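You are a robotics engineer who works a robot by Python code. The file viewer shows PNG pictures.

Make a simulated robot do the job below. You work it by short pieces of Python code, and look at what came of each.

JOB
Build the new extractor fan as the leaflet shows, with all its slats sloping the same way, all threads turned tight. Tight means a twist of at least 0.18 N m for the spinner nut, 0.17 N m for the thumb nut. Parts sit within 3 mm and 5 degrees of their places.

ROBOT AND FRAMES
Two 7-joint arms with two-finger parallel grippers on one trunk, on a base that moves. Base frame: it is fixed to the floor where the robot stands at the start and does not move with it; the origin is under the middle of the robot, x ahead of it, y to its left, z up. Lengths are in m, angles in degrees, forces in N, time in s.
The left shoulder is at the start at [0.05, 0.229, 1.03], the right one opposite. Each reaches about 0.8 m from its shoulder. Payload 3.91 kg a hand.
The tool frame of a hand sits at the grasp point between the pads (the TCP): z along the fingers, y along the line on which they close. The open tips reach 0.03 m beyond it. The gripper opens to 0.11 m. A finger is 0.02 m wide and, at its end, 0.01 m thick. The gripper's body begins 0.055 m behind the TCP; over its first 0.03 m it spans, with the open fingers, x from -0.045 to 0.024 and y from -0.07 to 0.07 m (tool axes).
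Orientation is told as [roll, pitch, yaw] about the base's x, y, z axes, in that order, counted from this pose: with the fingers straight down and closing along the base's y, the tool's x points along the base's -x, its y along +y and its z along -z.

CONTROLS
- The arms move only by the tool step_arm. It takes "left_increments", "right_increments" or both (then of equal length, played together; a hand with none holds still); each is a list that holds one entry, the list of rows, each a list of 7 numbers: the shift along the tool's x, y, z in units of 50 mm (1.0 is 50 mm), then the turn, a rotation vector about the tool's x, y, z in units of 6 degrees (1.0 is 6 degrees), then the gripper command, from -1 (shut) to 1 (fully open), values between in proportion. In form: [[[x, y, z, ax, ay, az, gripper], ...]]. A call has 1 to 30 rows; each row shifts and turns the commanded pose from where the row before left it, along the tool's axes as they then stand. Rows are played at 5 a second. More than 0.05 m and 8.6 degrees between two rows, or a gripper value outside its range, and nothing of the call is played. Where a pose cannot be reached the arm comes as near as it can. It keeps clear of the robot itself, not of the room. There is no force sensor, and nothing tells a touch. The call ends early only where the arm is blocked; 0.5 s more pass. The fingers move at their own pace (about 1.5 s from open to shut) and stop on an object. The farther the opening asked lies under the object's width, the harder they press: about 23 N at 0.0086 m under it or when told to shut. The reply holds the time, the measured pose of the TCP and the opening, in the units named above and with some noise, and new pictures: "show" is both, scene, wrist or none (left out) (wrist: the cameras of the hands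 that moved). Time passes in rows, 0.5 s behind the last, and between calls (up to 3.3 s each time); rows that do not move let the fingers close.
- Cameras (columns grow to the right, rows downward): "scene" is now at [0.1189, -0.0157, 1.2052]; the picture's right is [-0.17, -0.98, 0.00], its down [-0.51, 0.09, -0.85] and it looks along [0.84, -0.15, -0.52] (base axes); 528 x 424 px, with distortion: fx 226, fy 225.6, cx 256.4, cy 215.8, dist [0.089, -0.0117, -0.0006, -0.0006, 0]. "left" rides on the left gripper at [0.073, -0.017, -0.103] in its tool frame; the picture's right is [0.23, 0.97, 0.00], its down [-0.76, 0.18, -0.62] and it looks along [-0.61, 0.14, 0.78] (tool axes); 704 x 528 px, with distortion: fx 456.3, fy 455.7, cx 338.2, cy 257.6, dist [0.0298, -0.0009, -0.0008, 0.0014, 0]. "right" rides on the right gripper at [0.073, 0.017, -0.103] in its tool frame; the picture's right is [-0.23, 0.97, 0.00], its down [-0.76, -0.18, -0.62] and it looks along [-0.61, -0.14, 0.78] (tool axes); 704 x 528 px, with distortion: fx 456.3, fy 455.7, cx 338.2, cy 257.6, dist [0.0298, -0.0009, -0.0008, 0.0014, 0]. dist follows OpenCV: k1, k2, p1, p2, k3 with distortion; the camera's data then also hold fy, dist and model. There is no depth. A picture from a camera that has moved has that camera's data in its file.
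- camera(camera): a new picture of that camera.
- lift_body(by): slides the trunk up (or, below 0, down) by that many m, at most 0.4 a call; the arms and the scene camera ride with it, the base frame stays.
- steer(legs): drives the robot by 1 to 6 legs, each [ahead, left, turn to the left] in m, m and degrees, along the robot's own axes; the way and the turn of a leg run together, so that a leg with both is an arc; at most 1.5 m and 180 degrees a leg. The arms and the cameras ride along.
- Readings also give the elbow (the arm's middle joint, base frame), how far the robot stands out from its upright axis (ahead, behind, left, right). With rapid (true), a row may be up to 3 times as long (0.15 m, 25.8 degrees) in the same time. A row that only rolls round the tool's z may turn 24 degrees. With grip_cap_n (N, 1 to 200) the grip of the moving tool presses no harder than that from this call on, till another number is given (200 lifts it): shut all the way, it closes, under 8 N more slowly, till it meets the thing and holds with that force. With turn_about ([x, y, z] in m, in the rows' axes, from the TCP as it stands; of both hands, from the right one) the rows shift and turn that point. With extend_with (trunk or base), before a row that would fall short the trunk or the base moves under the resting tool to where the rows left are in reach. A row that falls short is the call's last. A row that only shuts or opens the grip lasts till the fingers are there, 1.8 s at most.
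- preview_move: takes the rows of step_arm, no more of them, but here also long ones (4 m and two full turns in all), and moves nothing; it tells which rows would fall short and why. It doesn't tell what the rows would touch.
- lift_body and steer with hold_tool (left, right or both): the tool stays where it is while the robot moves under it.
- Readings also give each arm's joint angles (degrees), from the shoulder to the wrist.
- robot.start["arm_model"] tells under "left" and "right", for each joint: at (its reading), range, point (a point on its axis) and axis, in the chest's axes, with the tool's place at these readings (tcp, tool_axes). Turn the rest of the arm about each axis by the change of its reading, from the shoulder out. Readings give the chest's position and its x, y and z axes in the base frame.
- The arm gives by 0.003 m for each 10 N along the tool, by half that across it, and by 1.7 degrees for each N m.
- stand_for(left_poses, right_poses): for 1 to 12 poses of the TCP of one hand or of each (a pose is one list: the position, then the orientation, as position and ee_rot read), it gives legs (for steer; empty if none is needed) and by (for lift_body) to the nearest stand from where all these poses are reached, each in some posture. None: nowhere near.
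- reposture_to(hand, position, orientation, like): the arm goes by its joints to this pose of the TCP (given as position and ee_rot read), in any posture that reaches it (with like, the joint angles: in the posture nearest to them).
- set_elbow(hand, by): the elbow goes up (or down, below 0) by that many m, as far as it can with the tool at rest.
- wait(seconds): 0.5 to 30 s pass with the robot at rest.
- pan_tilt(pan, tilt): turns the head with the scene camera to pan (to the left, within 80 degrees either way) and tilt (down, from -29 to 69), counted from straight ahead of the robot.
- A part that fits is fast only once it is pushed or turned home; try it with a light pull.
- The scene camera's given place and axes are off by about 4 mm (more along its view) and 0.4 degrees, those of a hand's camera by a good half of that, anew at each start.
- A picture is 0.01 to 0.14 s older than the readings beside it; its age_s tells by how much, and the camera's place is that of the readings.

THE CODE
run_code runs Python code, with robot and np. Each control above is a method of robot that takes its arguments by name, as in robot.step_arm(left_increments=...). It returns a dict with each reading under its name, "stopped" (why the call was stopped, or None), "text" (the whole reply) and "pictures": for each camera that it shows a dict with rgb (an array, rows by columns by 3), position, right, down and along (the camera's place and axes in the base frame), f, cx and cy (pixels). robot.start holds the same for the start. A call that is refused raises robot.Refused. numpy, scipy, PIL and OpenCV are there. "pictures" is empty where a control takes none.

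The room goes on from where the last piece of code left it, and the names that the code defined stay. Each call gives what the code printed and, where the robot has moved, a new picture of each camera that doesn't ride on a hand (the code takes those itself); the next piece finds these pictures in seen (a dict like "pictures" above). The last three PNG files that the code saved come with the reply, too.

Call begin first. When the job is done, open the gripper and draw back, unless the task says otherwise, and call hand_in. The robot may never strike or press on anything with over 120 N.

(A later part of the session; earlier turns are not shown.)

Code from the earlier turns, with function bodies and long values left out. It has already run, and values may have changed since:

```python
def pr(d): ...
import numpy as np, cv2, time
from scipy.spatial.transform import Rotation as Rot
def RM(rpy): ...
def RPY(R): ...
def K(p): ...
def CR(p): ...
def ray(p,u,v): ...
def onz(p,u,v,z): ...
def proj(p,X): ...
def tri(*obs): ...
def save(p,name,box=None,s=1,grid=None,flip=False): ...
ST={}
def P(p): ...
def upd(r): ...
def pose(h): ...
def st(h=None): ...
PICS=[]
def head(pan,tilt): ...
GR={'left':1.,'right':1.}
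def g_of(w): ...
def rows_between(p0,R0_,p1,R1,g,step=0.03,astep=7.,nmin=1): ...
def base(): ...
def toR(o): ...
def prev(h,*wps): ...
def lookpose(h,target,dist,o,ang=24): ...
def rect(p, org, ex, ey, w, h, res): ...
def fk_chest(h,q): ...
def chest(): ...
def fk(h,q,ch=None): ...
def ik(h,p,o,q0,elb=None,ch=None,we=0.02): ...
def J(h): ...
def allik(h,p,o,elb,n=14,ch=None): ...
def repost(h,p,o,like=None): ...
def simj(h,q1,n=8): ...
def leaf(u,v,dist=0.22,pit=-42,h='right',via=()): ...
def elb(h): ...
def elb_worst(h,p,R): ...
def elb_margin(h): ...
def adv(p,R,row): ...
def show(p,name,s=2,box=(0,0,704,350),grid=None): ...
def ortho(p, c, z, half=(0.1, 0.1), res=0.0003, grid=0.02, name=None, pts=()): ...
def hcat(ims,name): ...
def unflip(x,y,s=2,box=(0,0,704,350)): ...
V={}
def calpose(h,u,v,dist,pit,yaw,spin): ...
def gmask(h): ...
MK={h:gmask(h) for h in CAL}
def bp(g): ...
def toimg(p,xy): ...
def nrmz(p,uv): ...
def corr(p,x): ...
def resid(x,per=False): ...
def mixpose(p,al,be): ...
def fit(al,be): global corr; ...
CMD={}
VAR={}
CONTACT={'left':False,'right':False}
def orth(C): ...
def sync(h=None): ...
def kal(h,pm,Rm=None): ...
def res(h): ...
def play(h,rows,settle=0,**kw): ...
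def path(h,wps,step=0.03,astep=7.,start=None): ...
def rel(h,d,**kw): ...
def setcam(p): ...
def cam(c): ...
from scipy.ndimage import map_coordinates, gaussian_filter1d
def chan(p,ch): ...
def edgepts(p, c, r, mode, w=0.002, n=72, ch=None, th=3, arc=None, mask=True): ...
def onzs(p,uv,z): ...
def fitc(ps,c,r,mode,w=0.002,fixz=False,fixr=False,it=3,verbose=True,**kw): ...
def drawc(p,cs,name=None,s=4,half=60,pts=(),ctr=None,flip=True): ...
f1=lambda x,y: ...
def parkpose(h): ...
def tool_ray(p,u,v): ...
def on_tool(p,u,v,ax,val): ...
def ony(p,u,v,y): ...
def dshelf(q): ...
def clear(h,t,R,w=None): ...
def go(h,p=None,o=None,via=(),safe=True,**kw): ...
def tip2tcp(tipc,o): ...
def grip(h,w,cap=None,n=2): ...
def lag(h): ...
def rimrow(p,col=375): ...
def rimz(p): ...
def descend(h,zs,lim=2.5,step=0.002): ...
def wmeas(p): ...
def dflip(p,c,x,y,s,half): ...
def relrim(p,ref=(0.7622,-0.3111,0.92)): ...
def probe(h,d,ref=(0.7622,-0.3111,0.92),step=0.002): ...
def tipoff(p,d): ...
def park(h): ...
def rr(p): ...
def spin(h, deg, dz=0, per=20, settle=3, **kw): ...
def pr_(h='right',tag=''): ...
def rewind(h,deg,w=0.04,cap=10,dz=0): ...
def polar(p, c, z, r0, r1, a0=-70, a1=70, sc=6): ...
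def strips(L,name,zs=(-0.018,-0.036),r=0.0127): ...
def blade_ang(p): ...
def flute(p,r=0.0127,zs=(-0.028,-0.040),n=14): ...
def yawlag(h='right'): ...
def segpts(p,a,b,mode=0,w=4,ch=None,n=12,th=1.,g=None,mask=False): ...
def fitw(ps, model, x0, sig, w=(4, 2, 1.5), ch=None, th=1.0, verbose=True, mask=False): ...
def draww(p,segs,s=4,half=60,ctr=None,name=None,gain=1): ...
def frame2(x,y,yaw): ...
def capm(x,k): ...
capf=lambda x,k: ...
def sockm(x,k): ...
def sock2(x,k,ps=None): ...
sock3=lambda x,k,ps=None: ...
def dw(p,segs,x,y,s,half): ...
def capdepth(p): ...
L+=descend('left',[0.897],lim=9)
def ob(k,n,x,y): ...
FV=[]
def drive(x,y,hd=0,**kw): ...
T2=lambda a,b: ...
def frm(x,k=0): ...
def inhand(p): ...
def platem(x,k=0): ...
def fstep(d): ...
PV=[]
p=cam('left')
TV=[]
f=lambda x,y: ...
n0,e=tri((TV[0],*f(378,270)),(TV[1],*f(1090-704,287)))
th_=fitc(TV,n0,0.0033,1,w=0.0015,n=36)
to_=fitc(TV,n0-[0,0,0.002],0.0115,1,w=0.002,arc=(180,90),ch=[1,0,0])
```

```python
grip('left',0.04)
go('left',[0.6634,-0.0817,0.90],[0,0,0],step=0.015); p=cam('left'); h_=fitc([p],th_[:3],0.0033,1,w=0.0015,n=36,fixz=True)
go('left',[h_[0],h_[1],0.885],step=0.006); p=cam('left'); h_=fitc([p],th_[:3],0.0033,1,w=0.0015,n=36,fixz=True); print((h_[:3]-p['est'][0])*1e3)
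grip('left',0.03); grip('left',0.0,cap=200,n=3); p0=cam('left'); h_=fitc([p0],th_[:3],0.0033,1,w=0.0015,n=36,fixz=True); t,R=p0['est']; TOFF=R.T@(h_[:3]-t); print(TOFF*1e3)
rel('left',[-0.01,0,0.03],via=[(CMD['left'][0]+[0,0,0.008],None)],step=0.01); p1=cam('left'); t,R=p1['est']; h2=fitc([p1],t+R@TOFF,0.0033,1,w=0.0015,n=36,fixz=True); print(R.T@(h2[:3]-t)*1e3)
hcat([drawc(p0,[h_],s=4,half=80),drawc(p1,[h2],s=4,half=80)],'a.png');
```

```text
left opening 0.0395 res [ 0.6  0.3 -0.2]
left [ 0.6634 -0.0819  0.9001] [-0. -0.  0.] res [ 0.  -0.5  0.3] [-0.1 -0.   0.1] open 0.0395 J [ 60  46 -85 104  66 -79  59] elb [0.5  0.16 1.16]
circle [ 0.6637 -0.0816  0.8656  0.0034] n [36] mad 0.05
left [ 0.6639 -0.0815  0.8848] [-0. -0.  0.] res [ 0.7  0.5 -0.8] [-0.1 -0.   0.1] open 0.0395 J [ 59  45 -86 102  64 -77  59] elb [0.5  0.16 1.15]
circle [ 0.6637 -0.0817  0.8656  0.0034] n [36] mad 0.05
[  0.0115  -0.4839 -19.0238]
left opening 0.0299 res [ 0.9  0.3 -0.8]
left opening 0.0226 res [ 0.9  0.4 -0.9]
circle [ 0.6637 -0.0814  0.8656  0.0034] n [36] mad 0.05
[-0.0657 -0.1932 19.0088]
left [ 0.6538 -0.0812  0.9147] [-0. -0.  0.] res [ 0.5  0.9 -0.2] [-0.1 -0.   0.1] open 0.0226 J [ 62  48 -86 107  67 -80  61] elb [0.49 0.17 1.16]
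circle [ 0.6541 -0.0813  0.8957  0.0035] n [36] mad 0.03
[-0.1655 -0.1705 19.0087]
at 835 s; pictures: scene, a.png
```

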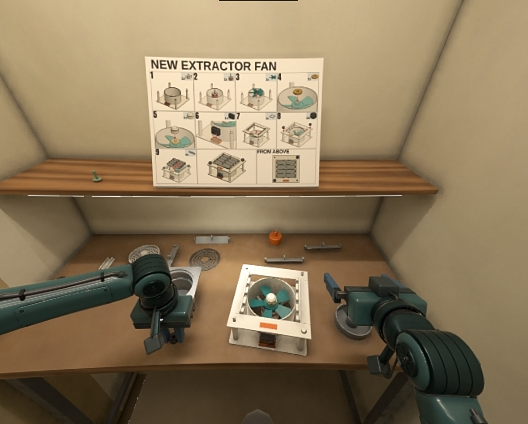

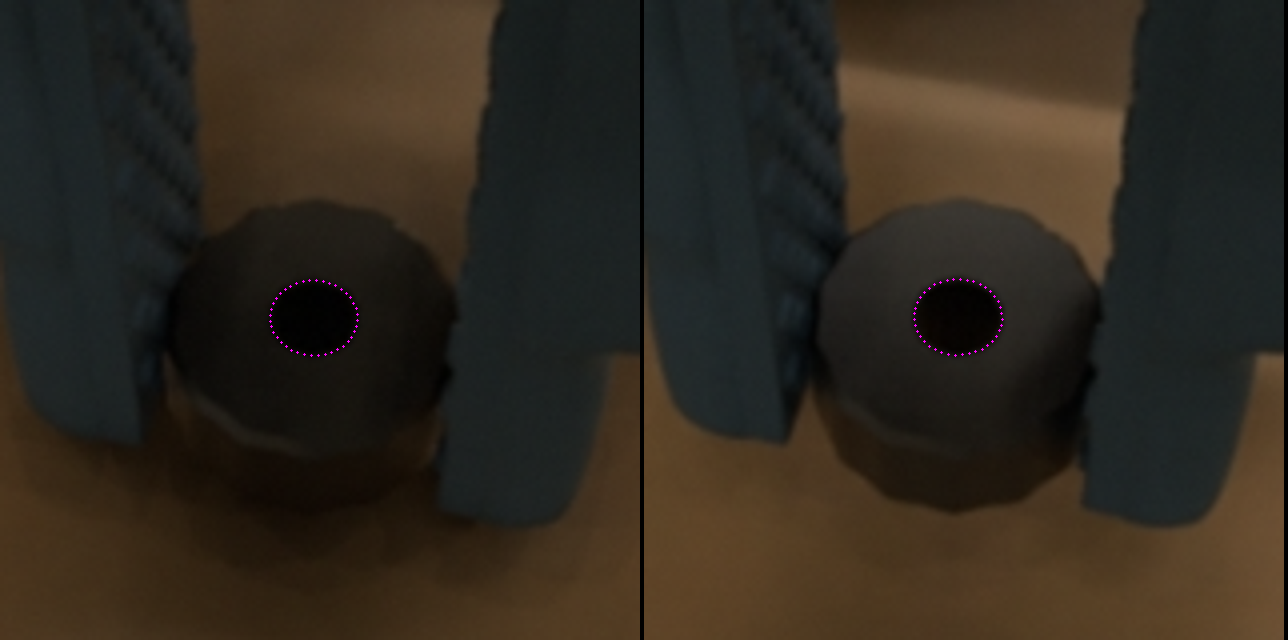

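```python
HF=frame2(0.7397,-0.312,-8.45); FLs=HF(-0.08,0.08,0.940); FRp=HF(-0.08,-0.08,0.885); print(FLs,FRp)
go('left',[FLs[0],FLs[1]+0.0,1.01],[0,0,-8.5],via=[([0.645,-0.09,1.0],None)])
grip('right',0.045)
OR=[0,-52,35]; zt=RM(OR)[:,2]; PGR=FRp-0.016*zt
go('right',PGR-0.045*zt,OR,via=[([0.60,-0.45,1.0],OR)]); q=cam('right'); print(clear('right',*CMD['right']))
draww(q,[(FRp+[0,0,-0.03],FRp+[0,0,0.04])],s=3,half=(200,150),name='a.png');
```

```text
[ 0.6723 -0.2211  0.94  ] [ 0.6488 -0.3794  0.885 ]
left [ 0.6726 -0.2214  1.0094] [ 0.  -0.  -8.5] res [ 0.9 -0.9 -1.5] [ 0.1 -0.2 -0.1] open 0.0226 J [ 73  24 -82 101  75 -93  67] elb [0.58 0.06 1.19]
right opening 0.045 res [-0.9 -1.  -0.5]
right [ 0.6091 -0.4067  0.922 ] [ -0.2 -52.1  35.2] res [-0.2  0.2 -0.3] [-0.1 -0.1  0. ] open 0.045 J [-23   6  -6 129  27 -58 -30] elb [ 0.19 -0.54  0.98]
{'shelf': np.float64(0.28203246856770914), 'wall': np.float64(0.20461894828982463), 'table': np.float64(0.046592758705387816)}
at 844 s; pictures: scene, a.png
```

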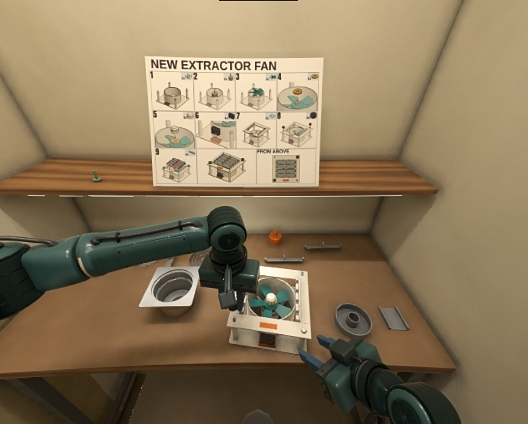

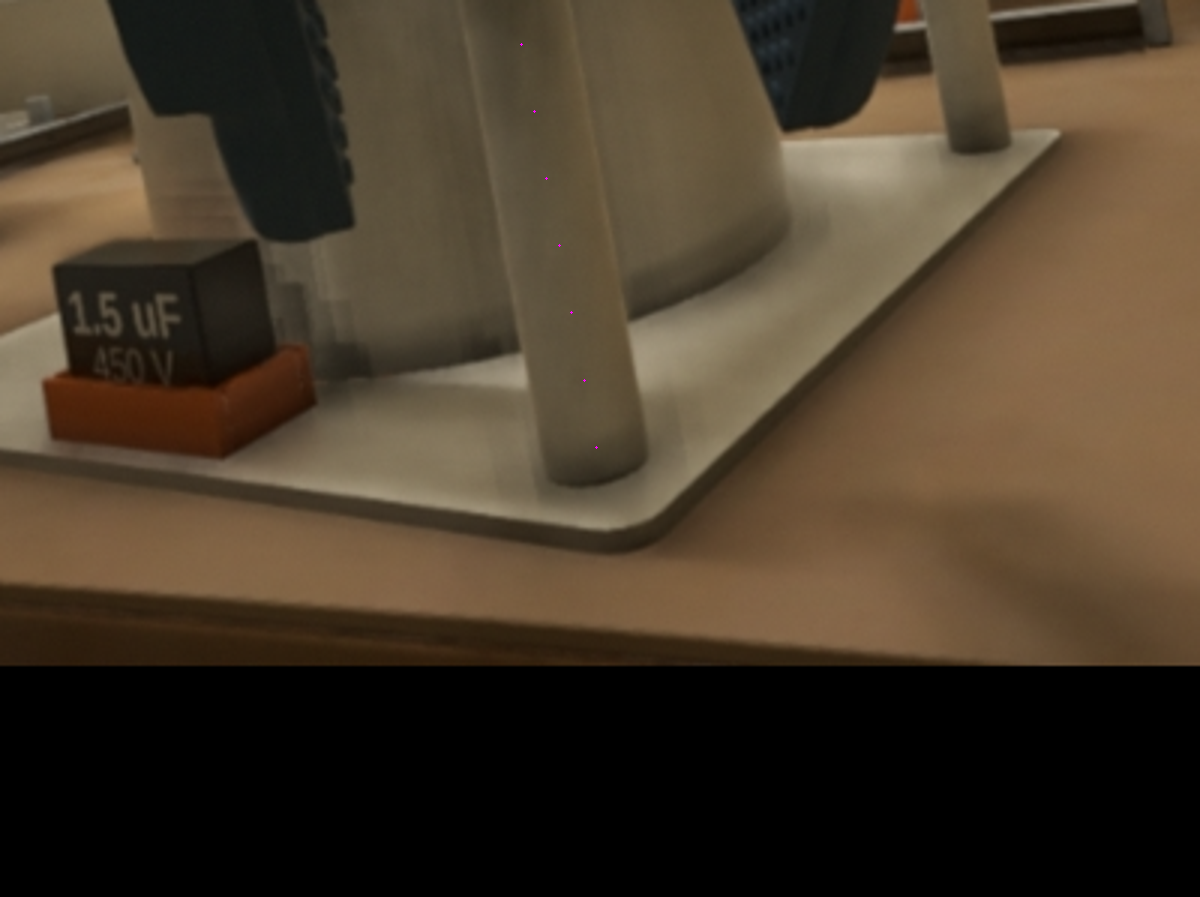

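```python
go('right',PGR,OR,step=0.012); grip('right',0.022); CONTACT['right']=True; grip('right',0.0,cap=18)
SV=[]
for yaw in (-60,50,-8.5):
    go('left',[FLs[0],FLs[1],1.015],[0,0,yaw],astep=8.4); SV.append(cam('left'))
def cornerm(x,k=0,sx=-1,sy=1):
    F=frame2(x[0],x[1],x[3]); z=x[2]   # origin at the stud
    return [(F(sx*0.015,sy*0.013,z),F(sx*0.015,-sy*0.05,z),F(0,0,z)),(F(sx*0.013,sy*0.015,z),F(-sx*0.05,sy*0.015,z),F(0,0,z))]
hcat([drawc(q,[],ctr=FLs,pts=[FLs,FLs-[0,0,0.0115]],s=6,half=38) for q in SV],'a.png'); show(SV[-1],'b.png');
```

```text
right [ 0.6387 -0.3867  0.8949] [ -0.2 -52.   35.1] res [ 0.6 -0.3  0. ] [-0.1 -0.2 -0.1] open 0.045 J [-18   4  -9 120  25 -55 -31] elb [ 0.22 -0.52  0.97]
right opening 0.0218 res [ 0.6 -0.3  0. ]
right opening 0.0135 res [ 0.6 -0.2  0. ]
left [ 0.6721 -0.2212  1.0153] [ -0.    0.  -59.9] res [-0.6 -0.2  0.9] [0.1 0.  0.2] open 0.0226 J [ 76  25 -86 101  78 -91  16] elb [0.58 0.07 1.2 ]
left [ 0.6722 -0.2212  1.0152] [ 0.  0. 50.] res [-0.4 -0.2  0.6] [-0.   0.1 -0.2] open 0.0226 J [ 70  24 -77 101  73 -97 124] elb [0.57 0.06 1.17]
left [ 0.6726 -0.2212  1.0151] [ 0.   0.  -8.5] res [ 0.8 -0.3  0.2] [ 0.1  0.1 -0. ] open 0.0226 J [ 74  25 -82 102  76 -94  67] elb [0.58 0.07 1.19]
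at 855 s; pictures: scene, a.png, b.png
```

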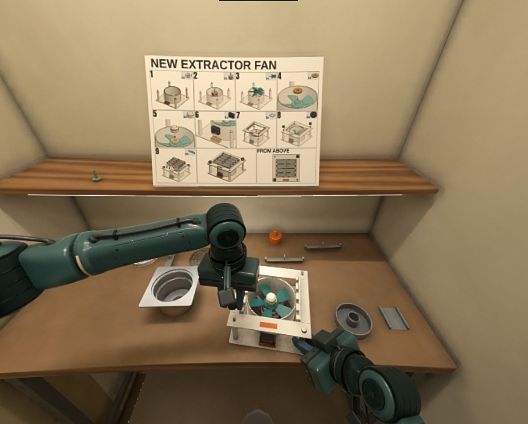

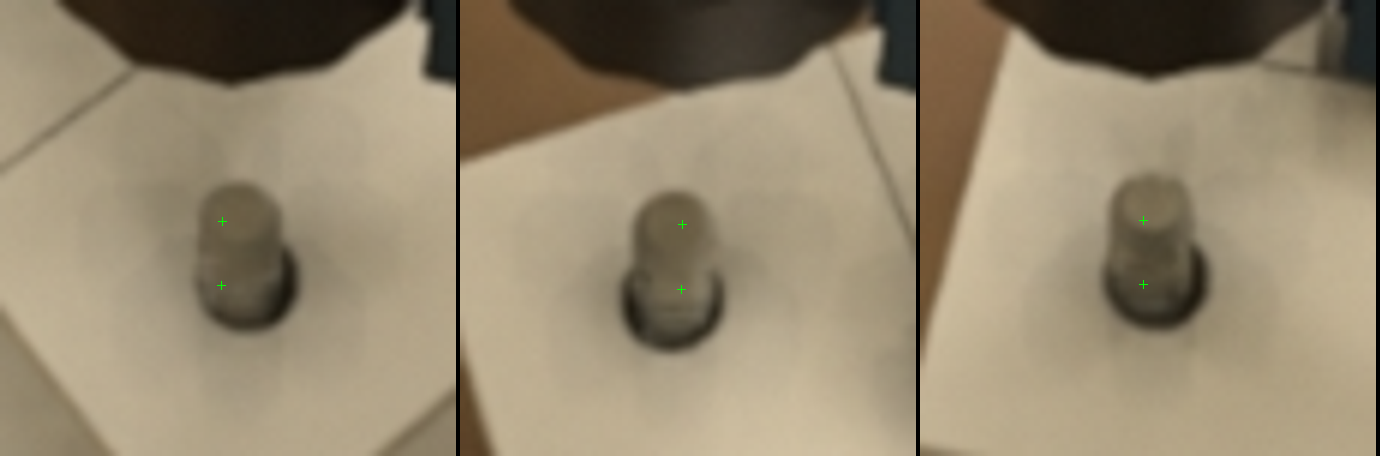

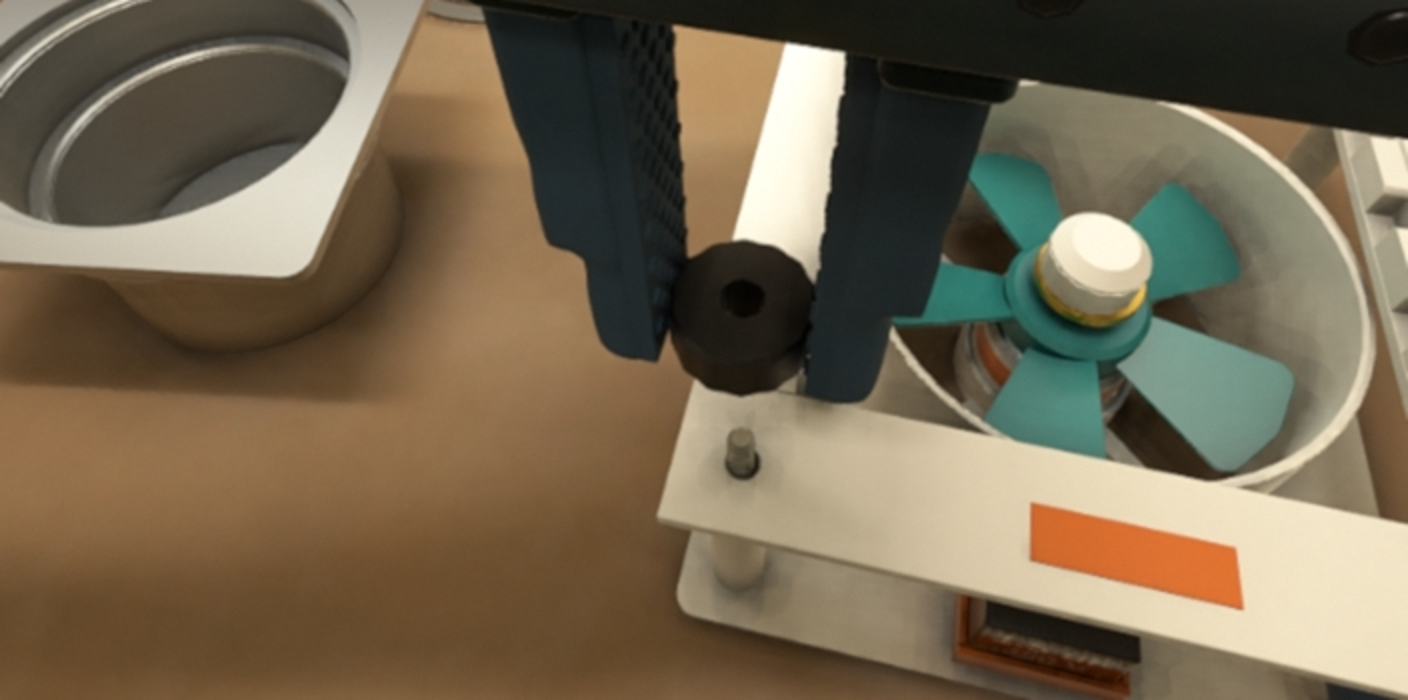

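```python
src12 = r'''
def occl(p,extra=()):
    t,R=p['est']; w=p['open']/2; m=np.full((528,704),255,np.uint8); boxes=[]
    for sg in(1,-1):
        boxes.append([(x,sg*y,z) for x in(-.012,.012) for y in(w-.002,w+.012) for z in(.032,-.0)])
        boxes.append([(x,sg*y,z) for x in(-.012,.012) for y in(w-.002,w+.018) for z in(.004,-.056)])
        boxes.append([(x,sg*y,z) for x in(-.016,.016) for y in(w-.002,w+.022) for z in(-.044,-.056)])
    boxes.append([(x,y,z) for x in(-.045,.0265) for y in(-.075,.075) for z in(-.053,-.06)])
    for b in boxes+list(extra):
        X=t+np.array(b)@R.T; Xc=(X-p['position'])@CR(p); uv=Xc[:,:2]/Xc[:,2:]*p['f']+[p['cx'],p['cy']]
        cv2.fillConvexPoly(m,cv2.convexHull(np.clip(uv,-3000,3000).astype(np.int32)),0)
    m[(MK[p['cam']]==0)&(np.arange(528)[:,None]>290)]=0
    return m
NUTBOX=[[(x,y,z) for x in(-.013,.013) for y in(-.013,.013) for z in(.015,.036)]]
def framem(x,cp):
    F=frame2(x[0],x[1],x[3]); z=x[2]; s=[]; cl=F(0,0,z)
    for (ax,sg) in((0,1),(0,-1),(1,1),(1,-1)):
        G=(lambda a,b,z_:F(sg*a,b,z_)) if ax==0 else (lambda a,b,z_:F(b,sg*a,z_))
        n=G(1,0,z)-cl; facing=n@(cp-G(0.095,0,z))>0
        for b0,b1 in((-0.094,-0.047),(-0.047,0),(0,0.047),(0.047,0.094)):
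            if not facing or abs(n@(cp-G(0.095,0,z)))/(cp[2]-z)>0.45: s.append((G(0.095,b0,z),G(0.095,b1,z),cl))
    return s
def locframe(p,x0,extra=NUTBOX,ch=(0,0,1),w=(6,3,2),sig=(.004,.004,.003,1.5),verbose=False):
    h=p['cam']; old=MK[h]; MK[h]=occl(p,extra)
    try:
        m=lambda x,k:framem(x,p['position'])+markm(x)
        m0=len(m(np.array(x0),0)); 
        def mm(x,k):
            F=frame2(x[0],x[1],x[3]); F0=frame2(x0[0],x0[1],x0[3]); A=Rot.from_euler('z',x[3]-x0[3],degrees=True).as_matrix(); o0=np.array(x0[:3]); o=np.array(x[:3])
            return [tuple(o+A@(v-o0) for v in sg) for sg in S0]
        S0=[sg for sg in m(np.array(x0,float),0) if min((np.array(v)-p['position'])@p['along'] for v in sg[:2])>0.03]
        return fitw([p],mm,x0,sig,w=w,ch=list(ch),mask=True,th=3,verbose=verbose)
    finally: MK[h]=old
def markm(x):
    F=frame2(x[0],x[1],x[3]); z=x[2]; a0,a1,b=MARK
    return [(F(a0,b,z),F(a0,-b,z),F(a0-.01,0,z)),(F(a1,b,z),F(a1,-b,z),F(a1+.01,0,z)),(F(a0,b,z),F(a1,b,z),F(a0,b+.01,z)),(F(a0,-b,z),F(a1,-b,z),F(a0,-b-.01,z))]
MARK=(-0.087,-0.075,0.02)
'''
open('h12.py','w').write(src12); exec(src12)
FLs,e=tri(*[(q,*dflip(q,FLs,x,y,6,38)) for q,(x,y) in zip(SV,[(240,213),(215,225),(231,203)])]); print(FLs,e)
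FX=np.array([0.7397,-0.312,0.9285,-8.45])
for q in SV:
    x=locframe(q,FX,verbose=True); print('   stud by frame',frame2(x[0],x[1],x[3])(-0.08,0.08,x[2]+0.012))
draww(q,framem(x,q['position'])+markm(x),s=2,half=(350,175),ctr=onz(q,352,175,0.93),name='a.png');
```

```text
[ 0.6716 -0.2217  0.9427] [0.5, 0.3, 0.8]
fit [ 0.7388 -0.314   0.9282 -8.4455] n 29 mad px 0.05
   stud by frame [ 0.6714 -0.2231  0.9402]
fit [ 0.7392 -0.3122  0.9282 -8.3543] n 28 mad px 0.03
   stud by frame [ 0.6717 -0.2214  0.9402]
fit [ 0.7401 -0.3129  0.9296 -8.3329] n 63 mad px 0.04
   stud by frame [ 0.6725 -0.2222  0.9416]
at 855 s; pictures: a.png
```

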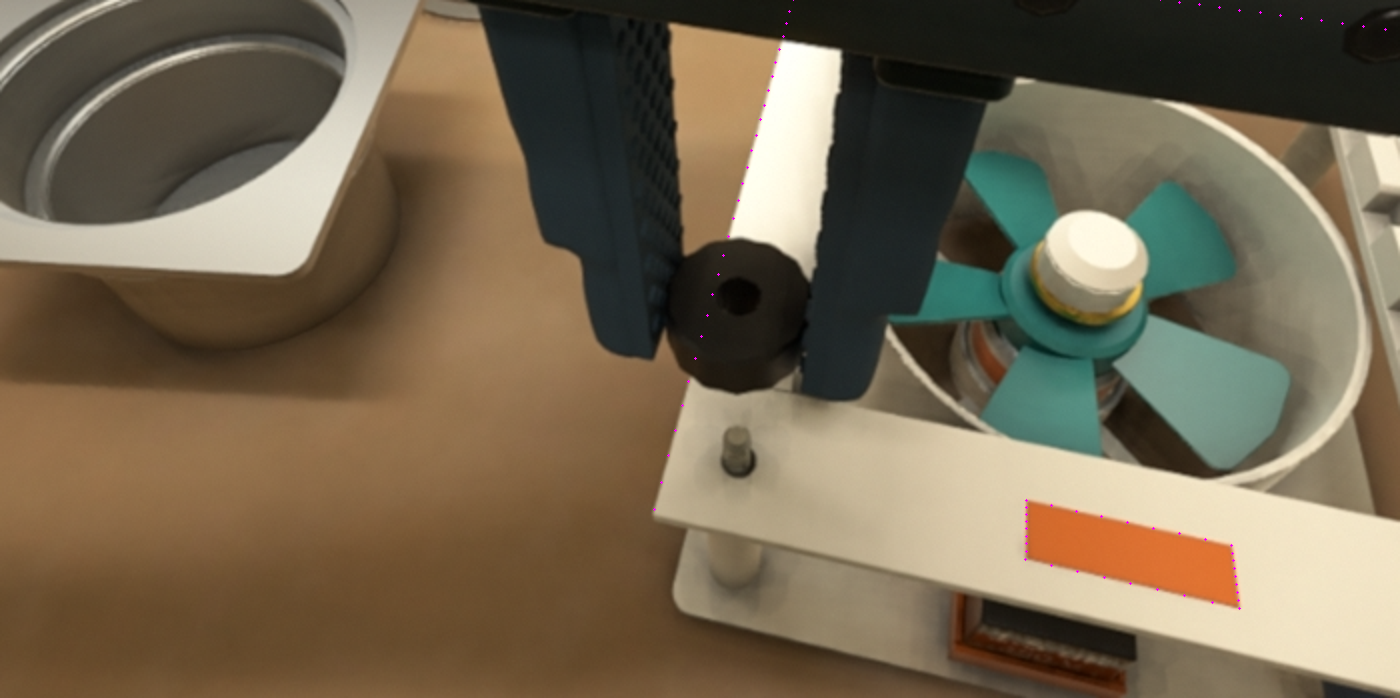

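```python
q=SV[2]; FX=locframe(q,FX); st_=onz(q,*dflip(q,HF(-0.08,0.08,0.940),231,203,6,38),FX[2]+0.012)
Rz=Rot.from_euler('z',FX[3],degrees=True).as_matrix(); SOFF=Rz.T@(st_-FX[:3]); print('stud in frame',SOFF)
def tn(h='left',tag=''):
    p,e,ea=lag(h); x=locframe(p,FX); s=x[:3]+Rot.from_euler('z',x[3],degrees=True).as_matrix()@SOFF; t,R=p['est']
    d=(t+R@np.r_[TOFF[:2],0]-np.r_[s[:2],x[2]])*1e3; L.append(p)
    print(tag,CMD[h][0],'yaw',RPY(CMD[h][1])[2].round(0),'lag',e.round(1),ea.round(2),'axis-stud, tcp over frame',d.round(2),ST[h+'_opening']); return p,e,ea,d
L=[]
go('left',[st_[0],st_[1],0.979],step=0.012); p,e,ea,d=tn()
rel('left',np.r_[-d[:2]/1e3,-0.002],quiet=True); p,e,ea,d=tn(); CONTACT['left']=True
for k in range(7):
    rel('left',[0,0,-0.0015],quiet=True,check=False); p,e,ea,d2=tn()
    if k>0 and d[2]-d2[2]<0.3 and e[2]>1.5: break
    d=d2
hcat([save(q,None,box=(270,125,390,245),s=2.8,flip=True) for q in L[-4:]],'a.png');
```

```text
stud in frame [-0.0797  0.0806  0.012 ]
left [ 0.6726 -0.2217  0.9788] [ 0.   0.  -8.5] res [-0.8 -0.4 -0.7] [-0.   0.1  0.1] open 0.0226 J [ 70  24 -84 100  72 -91  66] elb [0.57 0.06 1.17]
 [ 0.6722 -0.2217  0.9791] yaw -8.0 lag [-1.1 -0.3  0.1] [-0.01  0.06  0.08] axis-stud, tcp over frame [ 0.1  -0.02 50.26] 0.0226
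 [ 0.6721 -0.2216  0.9771] yaw -8.0 lag [-0.   0.2 -0.4] [-0.01  0.06  0.08] axis-stud, tcp over frame [ 0.06  0.02 48.23] 0.0226
 [ 0.6721 -0.2216  0.9756] yaw -8.0 lag [ 0.2 -0.6 -0.1] [-0.01  0.06  0.08] axis-stud, tcp over frame [ 0.06 -0.09 46.82] 0.0226
 [ 0.6721 -0.2216  0.9741] yaw -8.0 lag [-0.1 -0.2  0.1] [-0.01  0.06  0.08] axis-stud, tcp over frame [ 0.03 -0.21 45.29] 0.0226
 [ 0.6721 -0.2216  0.9726] yaw -8.0 lag [-0.5  0.3 -0.4] [-0.01  0.06  0.08] axis-stud, tcp over frame [ 0.03 -0.24 43.37] 0.0226
 [ 0.6721 -0.2216  0.9711] yaw -8.0 lag [0.3 1.  0.4] [-0.01  0.06  0.08] axis-stud, tcp over frame [-0.02 -0.29 42.28] 0.0226
 [ 0.6721 -0.2216  0.9696] yaw -8.0 lag [-0.3 -0.4 -0.7] [-0.01  0.06  0.08] axis-stud, tcp over frame [-0.01 -0.38 40.78] 0.0226
 [ 0.6721 -0.2216  0.9681] yaw -8.0 lag [-0.5 -0.1  0. ] [-0.01  0.06  0.08] axis-stud, tcp over frame [-0.09 -0.34 38.99] 0.0226
 [ 0.6721 -0.2216  0.9666] yaw -8.0 lag [-0.4 -0.3  0.3] [-0.01  0.06  0.08] axis-stud, tcp over frame [ 0.06 -0.   37.31] 0.0226
at 864 s; pictures: scene, a.png
```

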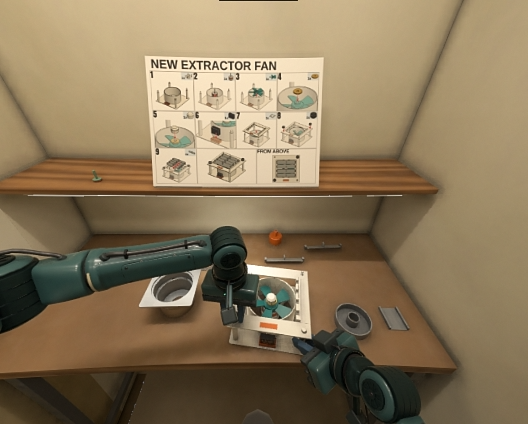

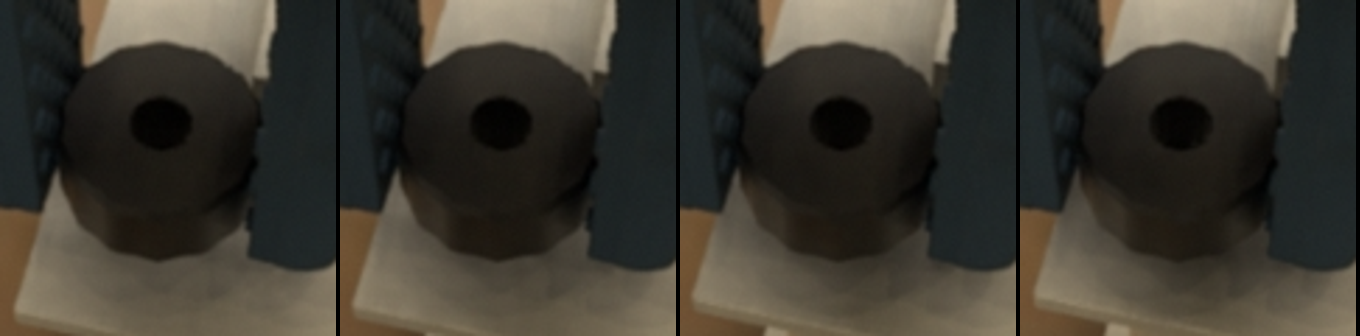

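```python
for k in range(5):
    rel('left',[0,0,-0.001],quiet=True,check=False); p,e,ea,d2=tn()
    if e[2]>1.8: break
hcat([save(q,None,box=(270,125,390,245),s=2.8,flip=True) for q in L[-4:]],'a.png');
```

```text
[ 0.6721 -0.2216  0.9656] yaw -8.0 lag [-0.5 -0.3  1.4] [-0.01  0.06  0.08] axis-stud, tcp over frame [ 0.06 -0.01 37.3 ] 0.0226
 [ 0.6721 -0.2216  0.9646] yaw -8.0 lag [-0.5 -0.3  2.4] [-0.01  0.06  0.08] axis-stud, tcp over frame [ 0.06  0.   37.31] 0.0226
at 866 s; pictures: scene, a.png
```

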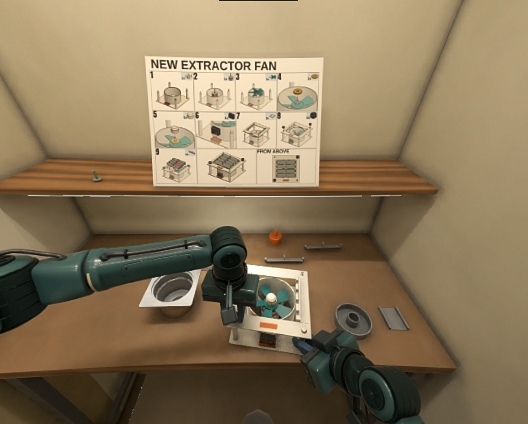

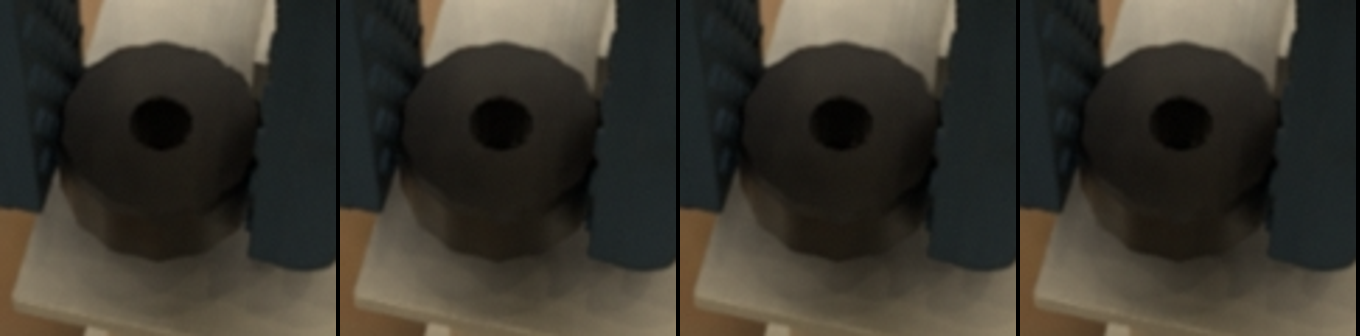

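```python
def quiet_grip(h,w,cap=None,n=2):
    GR[h]=g_of(w); kw={} if cap is None else {'grip_cap_n':cap}; play(h,[[0,0,0,0,0,0,GR[h]]]*n,**kw)
def yaw_of(h): return RPY(CMD[h][1])[2]
def to_yaw(h,y,per=15,settle=1): 
    d=(yaw_of(h)-y+180)%360-180; spin(h,d,per=per,settle=settle)
def nutz(p,x):
    # height of the nut's top over the frame, from its hole, assuming it is on the stud's axis
    t,R=p['est']; s=x[:3]+Rot.from_euler('z',x[3],degrees=True).as_matrix()@SOFF
    h_=fitc([p],t+R@TOFF,0.0034,1,w=0.002,n=36,fixz=True,verbose=False); o=p['position']; d=h_[:3]-o
    k=((s[:2]-o[:2])@d[:2])/(d[:2]@d[:2]); return (o[2]+k*d[2]-x[2])*1e3
def stroke(h,y0,y1,dz=-0.00025,cap=12,wopen=0.03,check=True):
    quiet_grip(h,wopen); to_yaw(h,y0,per=22)
    if dz: rel(h,[0,0,dz],quiet=True,check=False,settle=0)
    quiet_grip(h,0.0,cap=cap,n=3); p=cam(h); x=locframe(p,FX); o0=ST[h+'_opening']; nz=nutz(p,x); t=p['est'][0]
    s=x[:3]+Rot.from_euler('z',x[3],degrees=True).as_matrix()@SOFF
    to_yaw(h,y1,per=9,settle=0); q,e,ea=lag(h); L.extend([p,q])
    print('nut top',round(nz,2),'tcp-stud',((t-np.r_[s[:2],x[2]])*1e3).round(1),'end lag',e.round(1),'twist',ea[2].round(2),'open',o0,ST[h+'_opening']); return nz,ea[2]
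print(nutz(L[-1],locframe(L[-1],FX)))
rel('left',[0,0,0.0007],quiet=True,check=False); quiet_grip('left',0.0,cap=12)
to_yaw('left',-85,per=8); L=[]; print(lag('left')[1:])
for k in range(4): stroke('left',3,-85,dz=(0.0006 if k==0 else -0.00025))
hcat([save(q,None,box=(270,115,390,245),s=2.8,flip=True) for q in L[-4:]],'a.png');
```

```text
18.508260273109922
(array([-0.3908, -0.4755,  1.2284]), array([0.0679, 0.0744, 0.0001]))
nut top 18.3 tcp-stud [-0.5  0.3 36.8] end lag [ 0.5  0.4 -0.8] twist -0.2 open 0.023 0.023
nut top 18.02 tcp-stud [-0.5  0.3 37. ] end lag [ 0.4  0.5 -0.6] twist -0.2 open 0.023 0.023
nut top 17.91 tcp-stud [-0.7  0.2 36.8] end lag [0.  0.4 1.2] twist 0.0 open 0.023 0.023
nut top 17.55 tcp-stud [-0.8  0.2 36.1] end lag [ 0.5 -0.3 -0.7] twist 0.0 open 0.0232 0.0232
at 895 s; pictures: scene, a.png
```

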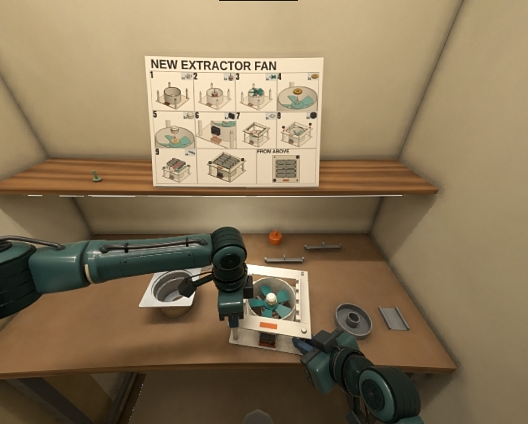

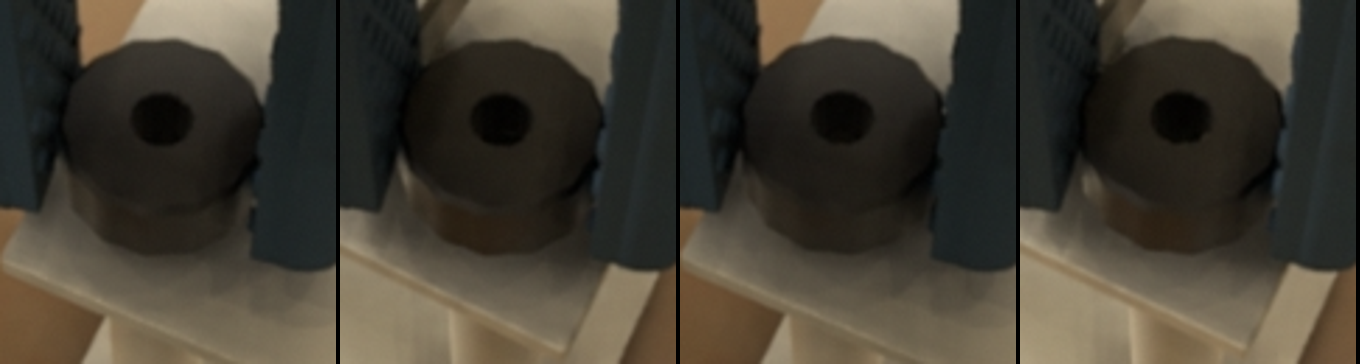

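```python
quiet_grip('left',0.03); rel('left',[0.0004,-0.0001,0],quiet=True,check=False)
L=[]; hist=[]
for k in range(11):
    nz,tw=stroke('left',3,-85); hist.append(nz)
    if len(hist)>2 and hist[-3]-hist[-1]<0.15: break
hcat([save(q,None,box=(270,115,390,245),s=2.8,flip=True) for q in L[-4:]],'a.png');
```

```text
nut top 17.29 tcp-stud [-0.4  0.2 36.2] end lag [-0.4  0.2  0. ] twist -0.1 open 0.0232 0.0232
nut top 16.95 tcp-stud [-0.5  0.2 36.5] end lag [ 0.6 -1.   0.7] twist -0.1 open 0.0236 0.0236
nut top 16.91 tcp-stud [-0.5  0.3 35.9] end lag [-0.3  0.6 -0.1] twist 0.1 open 0.0233 0.0233
nut top 16.42 tcp-stud [-0.4  0.2 35.9] end lag [-0.3  0.3  0.7] twist -0.2 open 0.0232 0.0232
nut top 16.24 tcp-stud [-0.5  0.2 35.7] end lag [-0.1  0.2  0.3] twist -0.1 open 0.0233 0.0233
nut top 15.84 tcp-stud [-0.6  0.3 35.6] end lag [0.2 0.5 1.4] twist -0.2 open 0.023 0.023
nut top 16.22 tcp-stud [-0.7  0.2 35.7] end lag [ 0.4 -0.1  1. ] twist -0.0 open 0.0233 0.0233
at 939 s; pictures: scene, a.png
```

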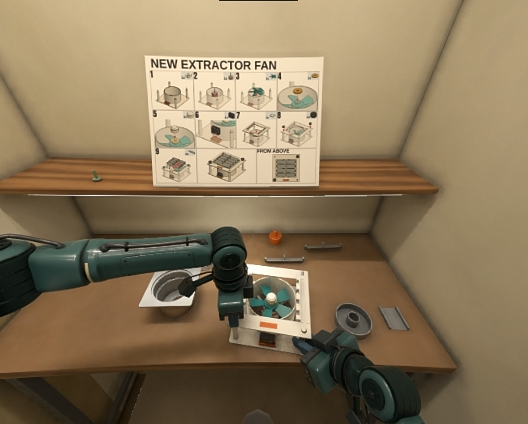

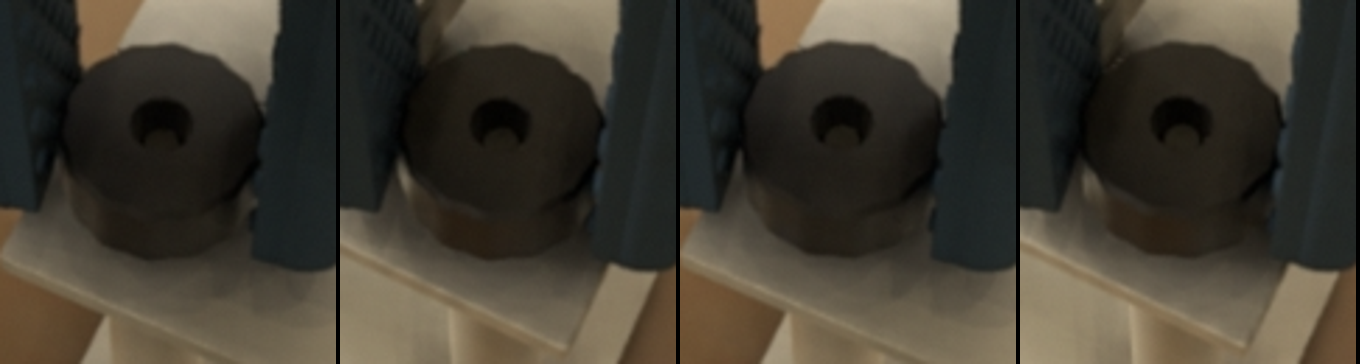

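```python
def nutphase(p,n=14):
    # phase of the flutes along the nut's outline, in the hand's frame
    t,R=p['est']; c=t+R@np.r_[TOFF[:2],0.0275]; az=np.arctan2(R[1,0],R[0,0]); A=az+np.radians(np.linspace(-50,50,100)); rs=np.linspace(0.008,0.016,50)
    X=np.stack([c[0]+np.outer(rs,np.cos(A)),c[1]+np.outer(rs,np.sin(A)),np.full((50,100),c[2])],-1); uv=proj(p,X.reshape(-1,3))
    v=map_coordinates(chan(p,None),[uv[:,1],uv[:,0]],order=1).reshape(50,100); g=gaussian_filter1d(v,2,axis=0,order=1); g=np.maximum(g-0.4*g.max(0),0)
    r=(g*rs[:,None]).sum(0)/g.sum(0); x=A-az; r=r-np.polyval(np.polyfit(x,r,3),x); z=np.sum(r*np.hanning(100)*np.exp(1j*n*x)); return round(np.degrees(np.angle(z))/n,1),round(abs(z)/25*1e3,2)
print([nutphase(q) for q in L[-6:]])
L=[]
for k in range(7):
    nz,tw=stroke('left',3,-85,dz=-0.0001); a,b=nutphase(L[-2]),nutphase(L[-1]); print('    flutes',a,b)
    if tw>0.25 or abs(L[-1]['open']-L[-2]['open'])>0.00015 or abs((a[0]-b[0]+12.85)%25.7-12.85)>4: break
hcat([save(q,None,box=(270,115,390,245),s=2.8,flip=True) for q in L[-4:]],'a.png');
```

```text
[(np.float64(-6.1), np.float64(0.13)), (np.float64(-8.8), np.float64(0.14)), (np.float64(7.5), np.float64(0.12)), (np.float64(-3.6), np.float64(0.08)), (np.float64(-4.2), np.float64(0.12)), (np.float64(-4.5), np.float64(0.21))]
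nut top 15.99 tcp-stud [-0.6  0.1 35.3] end lag [ 1.  -0.2  0.7] twist -0.1 open 0.0228 0.0228
    flutes (np.float64(8.8), np.float64(0.03)) (np.float64(1.8), np.float64(0.05))
at 945 s; pictures: scene, a.png
```

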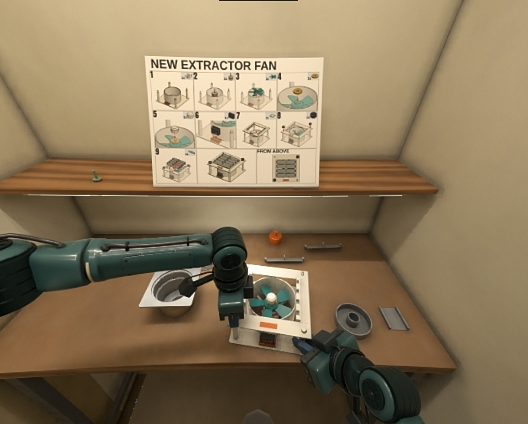

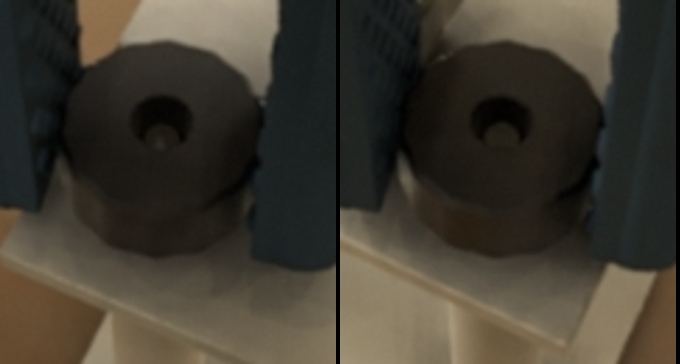

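```python
def nutphase(p,n=14,dbg=False):
    t,R=p['est']; c=t+R@np.r_[TOFF[:2],TOFF[2]+0.0008]; az=np.arctan2(R[1,0],R[0,0])
    e=edgepts(p,c,0.0118,1,w=0.0022,n=240,ch=[0,.5,.5],th=3,arc=(180,48),mask=False); X=onzs(p,e,c[2])-c
    x=(np.arctan2(X[:,1],X[:,0])-az)%(2*np.pi)-np.pi; r=np.hypot(X[:,0],X[:,1])*1e3
    def ft(n):
        A=np.c_[np.cos(n*x),np.sin(n*x),x**0,x,x**2]; k=np.linalg.lstsq(A,r,rcond=None)[0]; return round(float(np.degrees(np.arctan2(k[1],k[0]))/n),1),round(float(np.hypot(*k[:2])),2)
    return [(m,ft(m)[1]) for m in range(10,19)] if dbg else ft(n)
print(nutphase(L[-1],dbg=True)); print([nutphase(q) for q in [x for x in PICS if x['cam']=='left'][-8:]])
L=[]
for k in range(7):
    nz,tw=stroke('left',3,-85,dz=-0.0001); a,b=nutphase(L[-2]),nutphase(L[-1]); print('    flutes',a,b)
    if tw>0.25 or abs(L[-1]['open']-L[-2]['open'])>0.00015 or abs((a[0]-b[0]+12.85)%25.7-12.85)>4: break
hcat([save(q,None,box=(270,115,390,245),s=2.8,flip=True) for q in L[-4:]],'a.png');
```

```text
[(10, 0.16), (11, 0.11), (12, 0.11), (13, 0.21), (14, 0.29), (15, 0.3), (16, 0.25), (17, 0.2), (18, 0.16)]
[(-10.0, 0.14), (-2.1, 0.03), (4.1, 0.17), (3.9, 0.29), (-6.1, 0.16), (-2.8, 0.07), (8.3, 0.15), (6.4, 0.29)]
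nut top 15.77 tcp-stud [-0.5  0.3 35.4] end lag [ 1.  -0.1  0.8] twist -0.2 open 0.0231 0.0231
    flutes (-1.9, 0.2) (-0.3, 0.29)
nut top 15.54 tcp-stud [-1.   0.1 35. ] end lag [-0.3 -0.7  0.3] twist -0.1 open 0.0227 0.0227
    flutes (12.1, 0.14) (11.9, 0.17)
nut top 15.52 tcp-stud [-1.   0.2 35.4] end lag [ 0.1 -0.3  0.7] twist 0.0 open 0.0227 0.0227
    flutes (1.4, 0.21) (2.3, 0.35)
nut top 14.97 tcp-stud [-1.   0.3 34.9] end lag [-0.  -0.1  0.4] twist -0.1 open 0.023 0.023
    flutes (-8.8, 0.11) (-10.5, 0.15)
nut top 14.87 tcp-stud [-0.6  0.3 35. ] end lag [ 0.4 -1.2  1.1] twist -0.1 open 0.023 0.0231
    flutes (5.1, 0.19) (6.4, 0.25)
nut top 14.9 tcp-stud [-0.8  0.2 34.8] end lag [1.  0.  0.8] twist -0.1 open 0.0227 0.0232
    flutes (-3.5, 0.2) (0.4, 0.27)
at 982 s; pictures: scene, a.png
```

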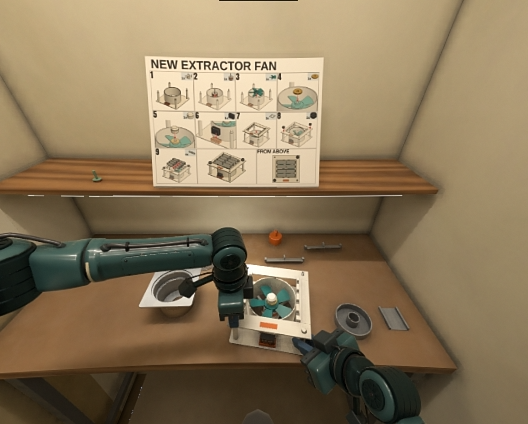

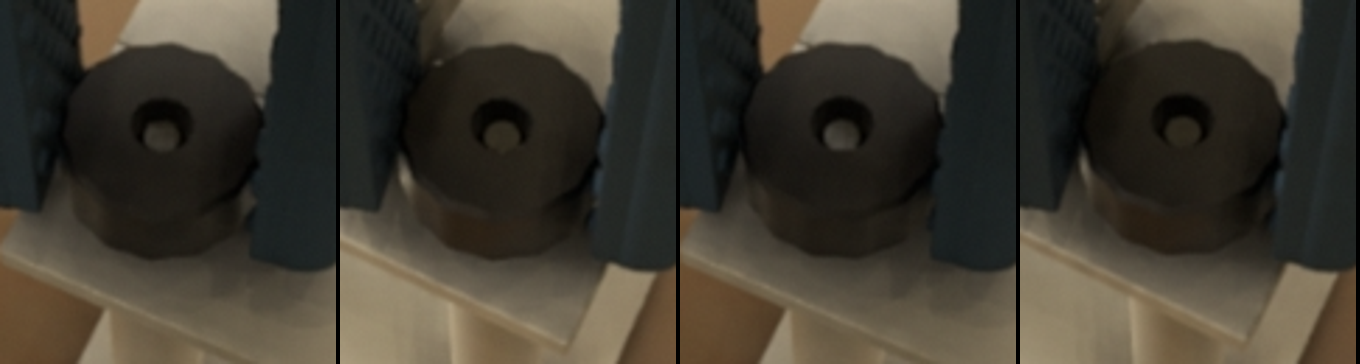

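```python
def tighten(h,y0,y1,stepd=6,d=(0,0,0)):
    quiet_grip(h,0.03); to_yaw(h,y0,per=22)
    if np.any(d): rel(h,d,quiet=True,check=False,settle=1)
    quiet_grip(h,0.0,cap=200,n=3); p,a,b=yawlag(h); L.append(p); print('gripped',a,b,nutphase(p),ST[h+'_opening'])
    tot=(y0-y1)%360
    for k in range(int(tot//stepd)):
        spin(h,stepd,per=3,settle=0); p,a,b=yawlag(h); L.append(p); print('  ',round(yaw_of(h)),'twist',a,b,'flute',nutphase(p),ST[h+'_opening'])
L=[]; tighten('left',3,-85,8,d=(0.0005,0,-0.0008))
```

```text
gripped 0.0 -0.02 (-7.1, 0.14) 0.0229
   -5 twist 0.5 0.47 flute (-0.3, 0.12) 0.0226
   -13 twist 0.5 0.49 flute (0.3, 0.14) 0.0225
   -21 twist 0.5 0.53 flute (2.1, 0.17) 0.0225
   -29 twist 0.5 0.55 flute (-0.1, 0.17) 0.0225
   -37 twist 0.5 0.43 flute (1.4, 0.15) 0.0225
   -45 twist 0.5 0.62 flute (1.0, 0.15) 0.0223
   -53 twist 0.6 0.55 flute (4.7, 0.16) 0.0223
   -61 twist 0.7 0.63 flute (8.0, 0.08) 0.0223
   -69 twist 0.6 0.47 flute (9.1, 0.04) 0.0233
   -77 twist -0.0 0.1 flute (-4.0, 0.11) 0.0229
   -85 twist 0.0 -0.02 flute (2.4, 0.17) 0.0224
at 995 s; pictures: scene
```

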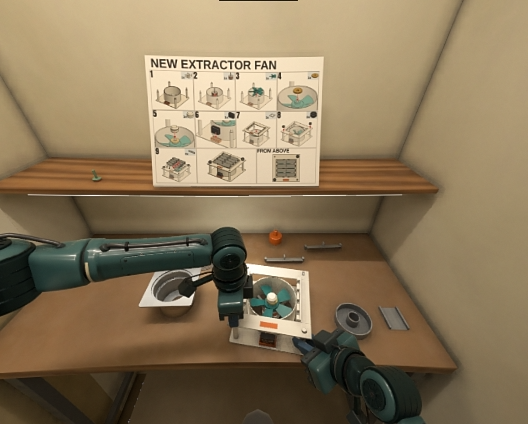

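```python
L=[]; tighten('left',-20,-45,5)
hcat([save(q,None,box=(270,115,390,245),s=2.2,flip=True) for q in L[-5:]],'a.png');
```

```text
gripped 0.1 0.01 (-12.2, 0.15) 0.0229
   -25 twist -0.1 0.04 flute (-8.4, 0.16) 0.0225
   -30 twist 0.7 0.64 flute (-5.8, 0.18) 0.0225
   -35 twist 0.2 0.21 flute (-2.7, 0.14) 0.0225
   -40 twist 0.7 0.71 flute (-2.9, 0.16) 0.0225
   -45 twist 0.4 0.39 flute (1.3, 0.09) 0.0226
at 1002 s; pictures: scene, a.png
```

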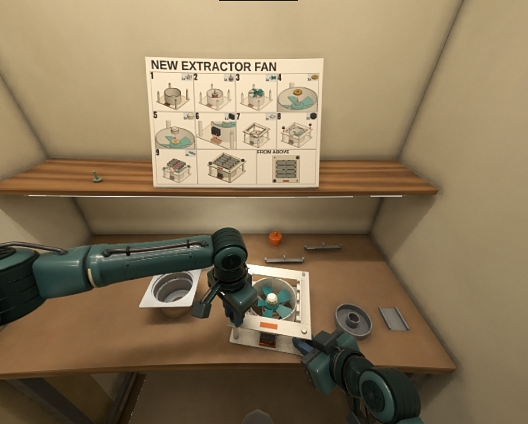

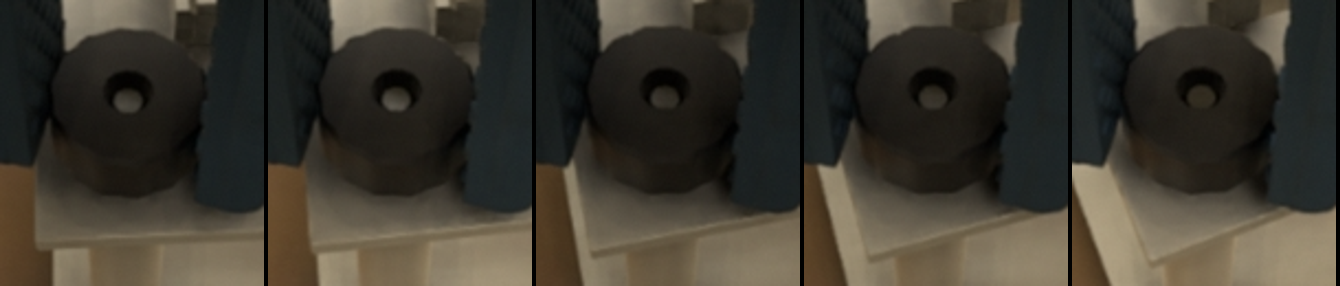

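```python
grip('left',0.034); CONTACT['left']=False; VAR['left'][0]+=0.3
rel('left',[0,0,0.05],step=0.015)
grip('right',0.045); CONTACT['right']=False; VAR['right'][0]+=0.3
go('right',PGR-0.05*RM(OR)[:,2],OR,step=0.015); go('right',[0.61,-0.46,1.03],[0,-60,15]); park('right')
go('left',[0.70,0.0,1.02],[0,-20,30]); grip('left',0.05)
drive(0.35,-0.21,0); TV=[]
print(tri((V['l1'],*unflip(197,484)),(V['l2'],*unflip(437,48)),(FV[0],*unflip(464,89))))
for t,o in [([0.81,0.24,0.95],[0,-25,45]),([0.86,0.27,0.925],[0,-25,80])]:
    go('left',t,o); TV.append(cam('left'))
hcat([show(q,None,s=2,box=(190,0,540,300)) for q in TV],'a.png');
```

```text
left opening 0.0339 res [-0.7 -0.9  0.9]
left [ 0.6732 -0.2212  1.0123] [ -0.    0.1 -45. ] res [0.4 0.7 0.7] [ 0.1  0.1 -0.2] open 0.0339 J [ 77  25 -87 101  78 -90  31] elb [0.58 0.06 1.21]
right opening 0.0453 res [ 0.2 -0.3  0. ]
right [ 0.6068 -0.4087  0.9252] [ -0.1 -52.1  35. ] res [ 0.7  0.6 -0.4] [-0.  -0.3 -0.2] open 0.0453 J [-24   6  -6 130  28 -59 -30] elb [ 0.19 -0.54  0.98]
Traceback (most recent call last):
  File "code128", line 5, in <module>
    go('right',PGR-0.05*RM(OR)[:,2],OR,step=0.015); go('right',[0.61,-0.46,1.03],[0,-60,15]); park('right')
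                                                    ~~^^^^^^^^^^^^^^^^^^^^^^^^^^^^^^^^^^^^^^
RuntimeError: preview: right hand would fall short: row 4 (row 4: joint 4 at its end (1 is at the shoulder); short by 0.025 m and 4.0 degrees; the last pose is in reach with the trunk moved by -0.35 m; with extend_with the robot looks for a place from which the rows are in reach)
at 1007 s; pictures: scene
```

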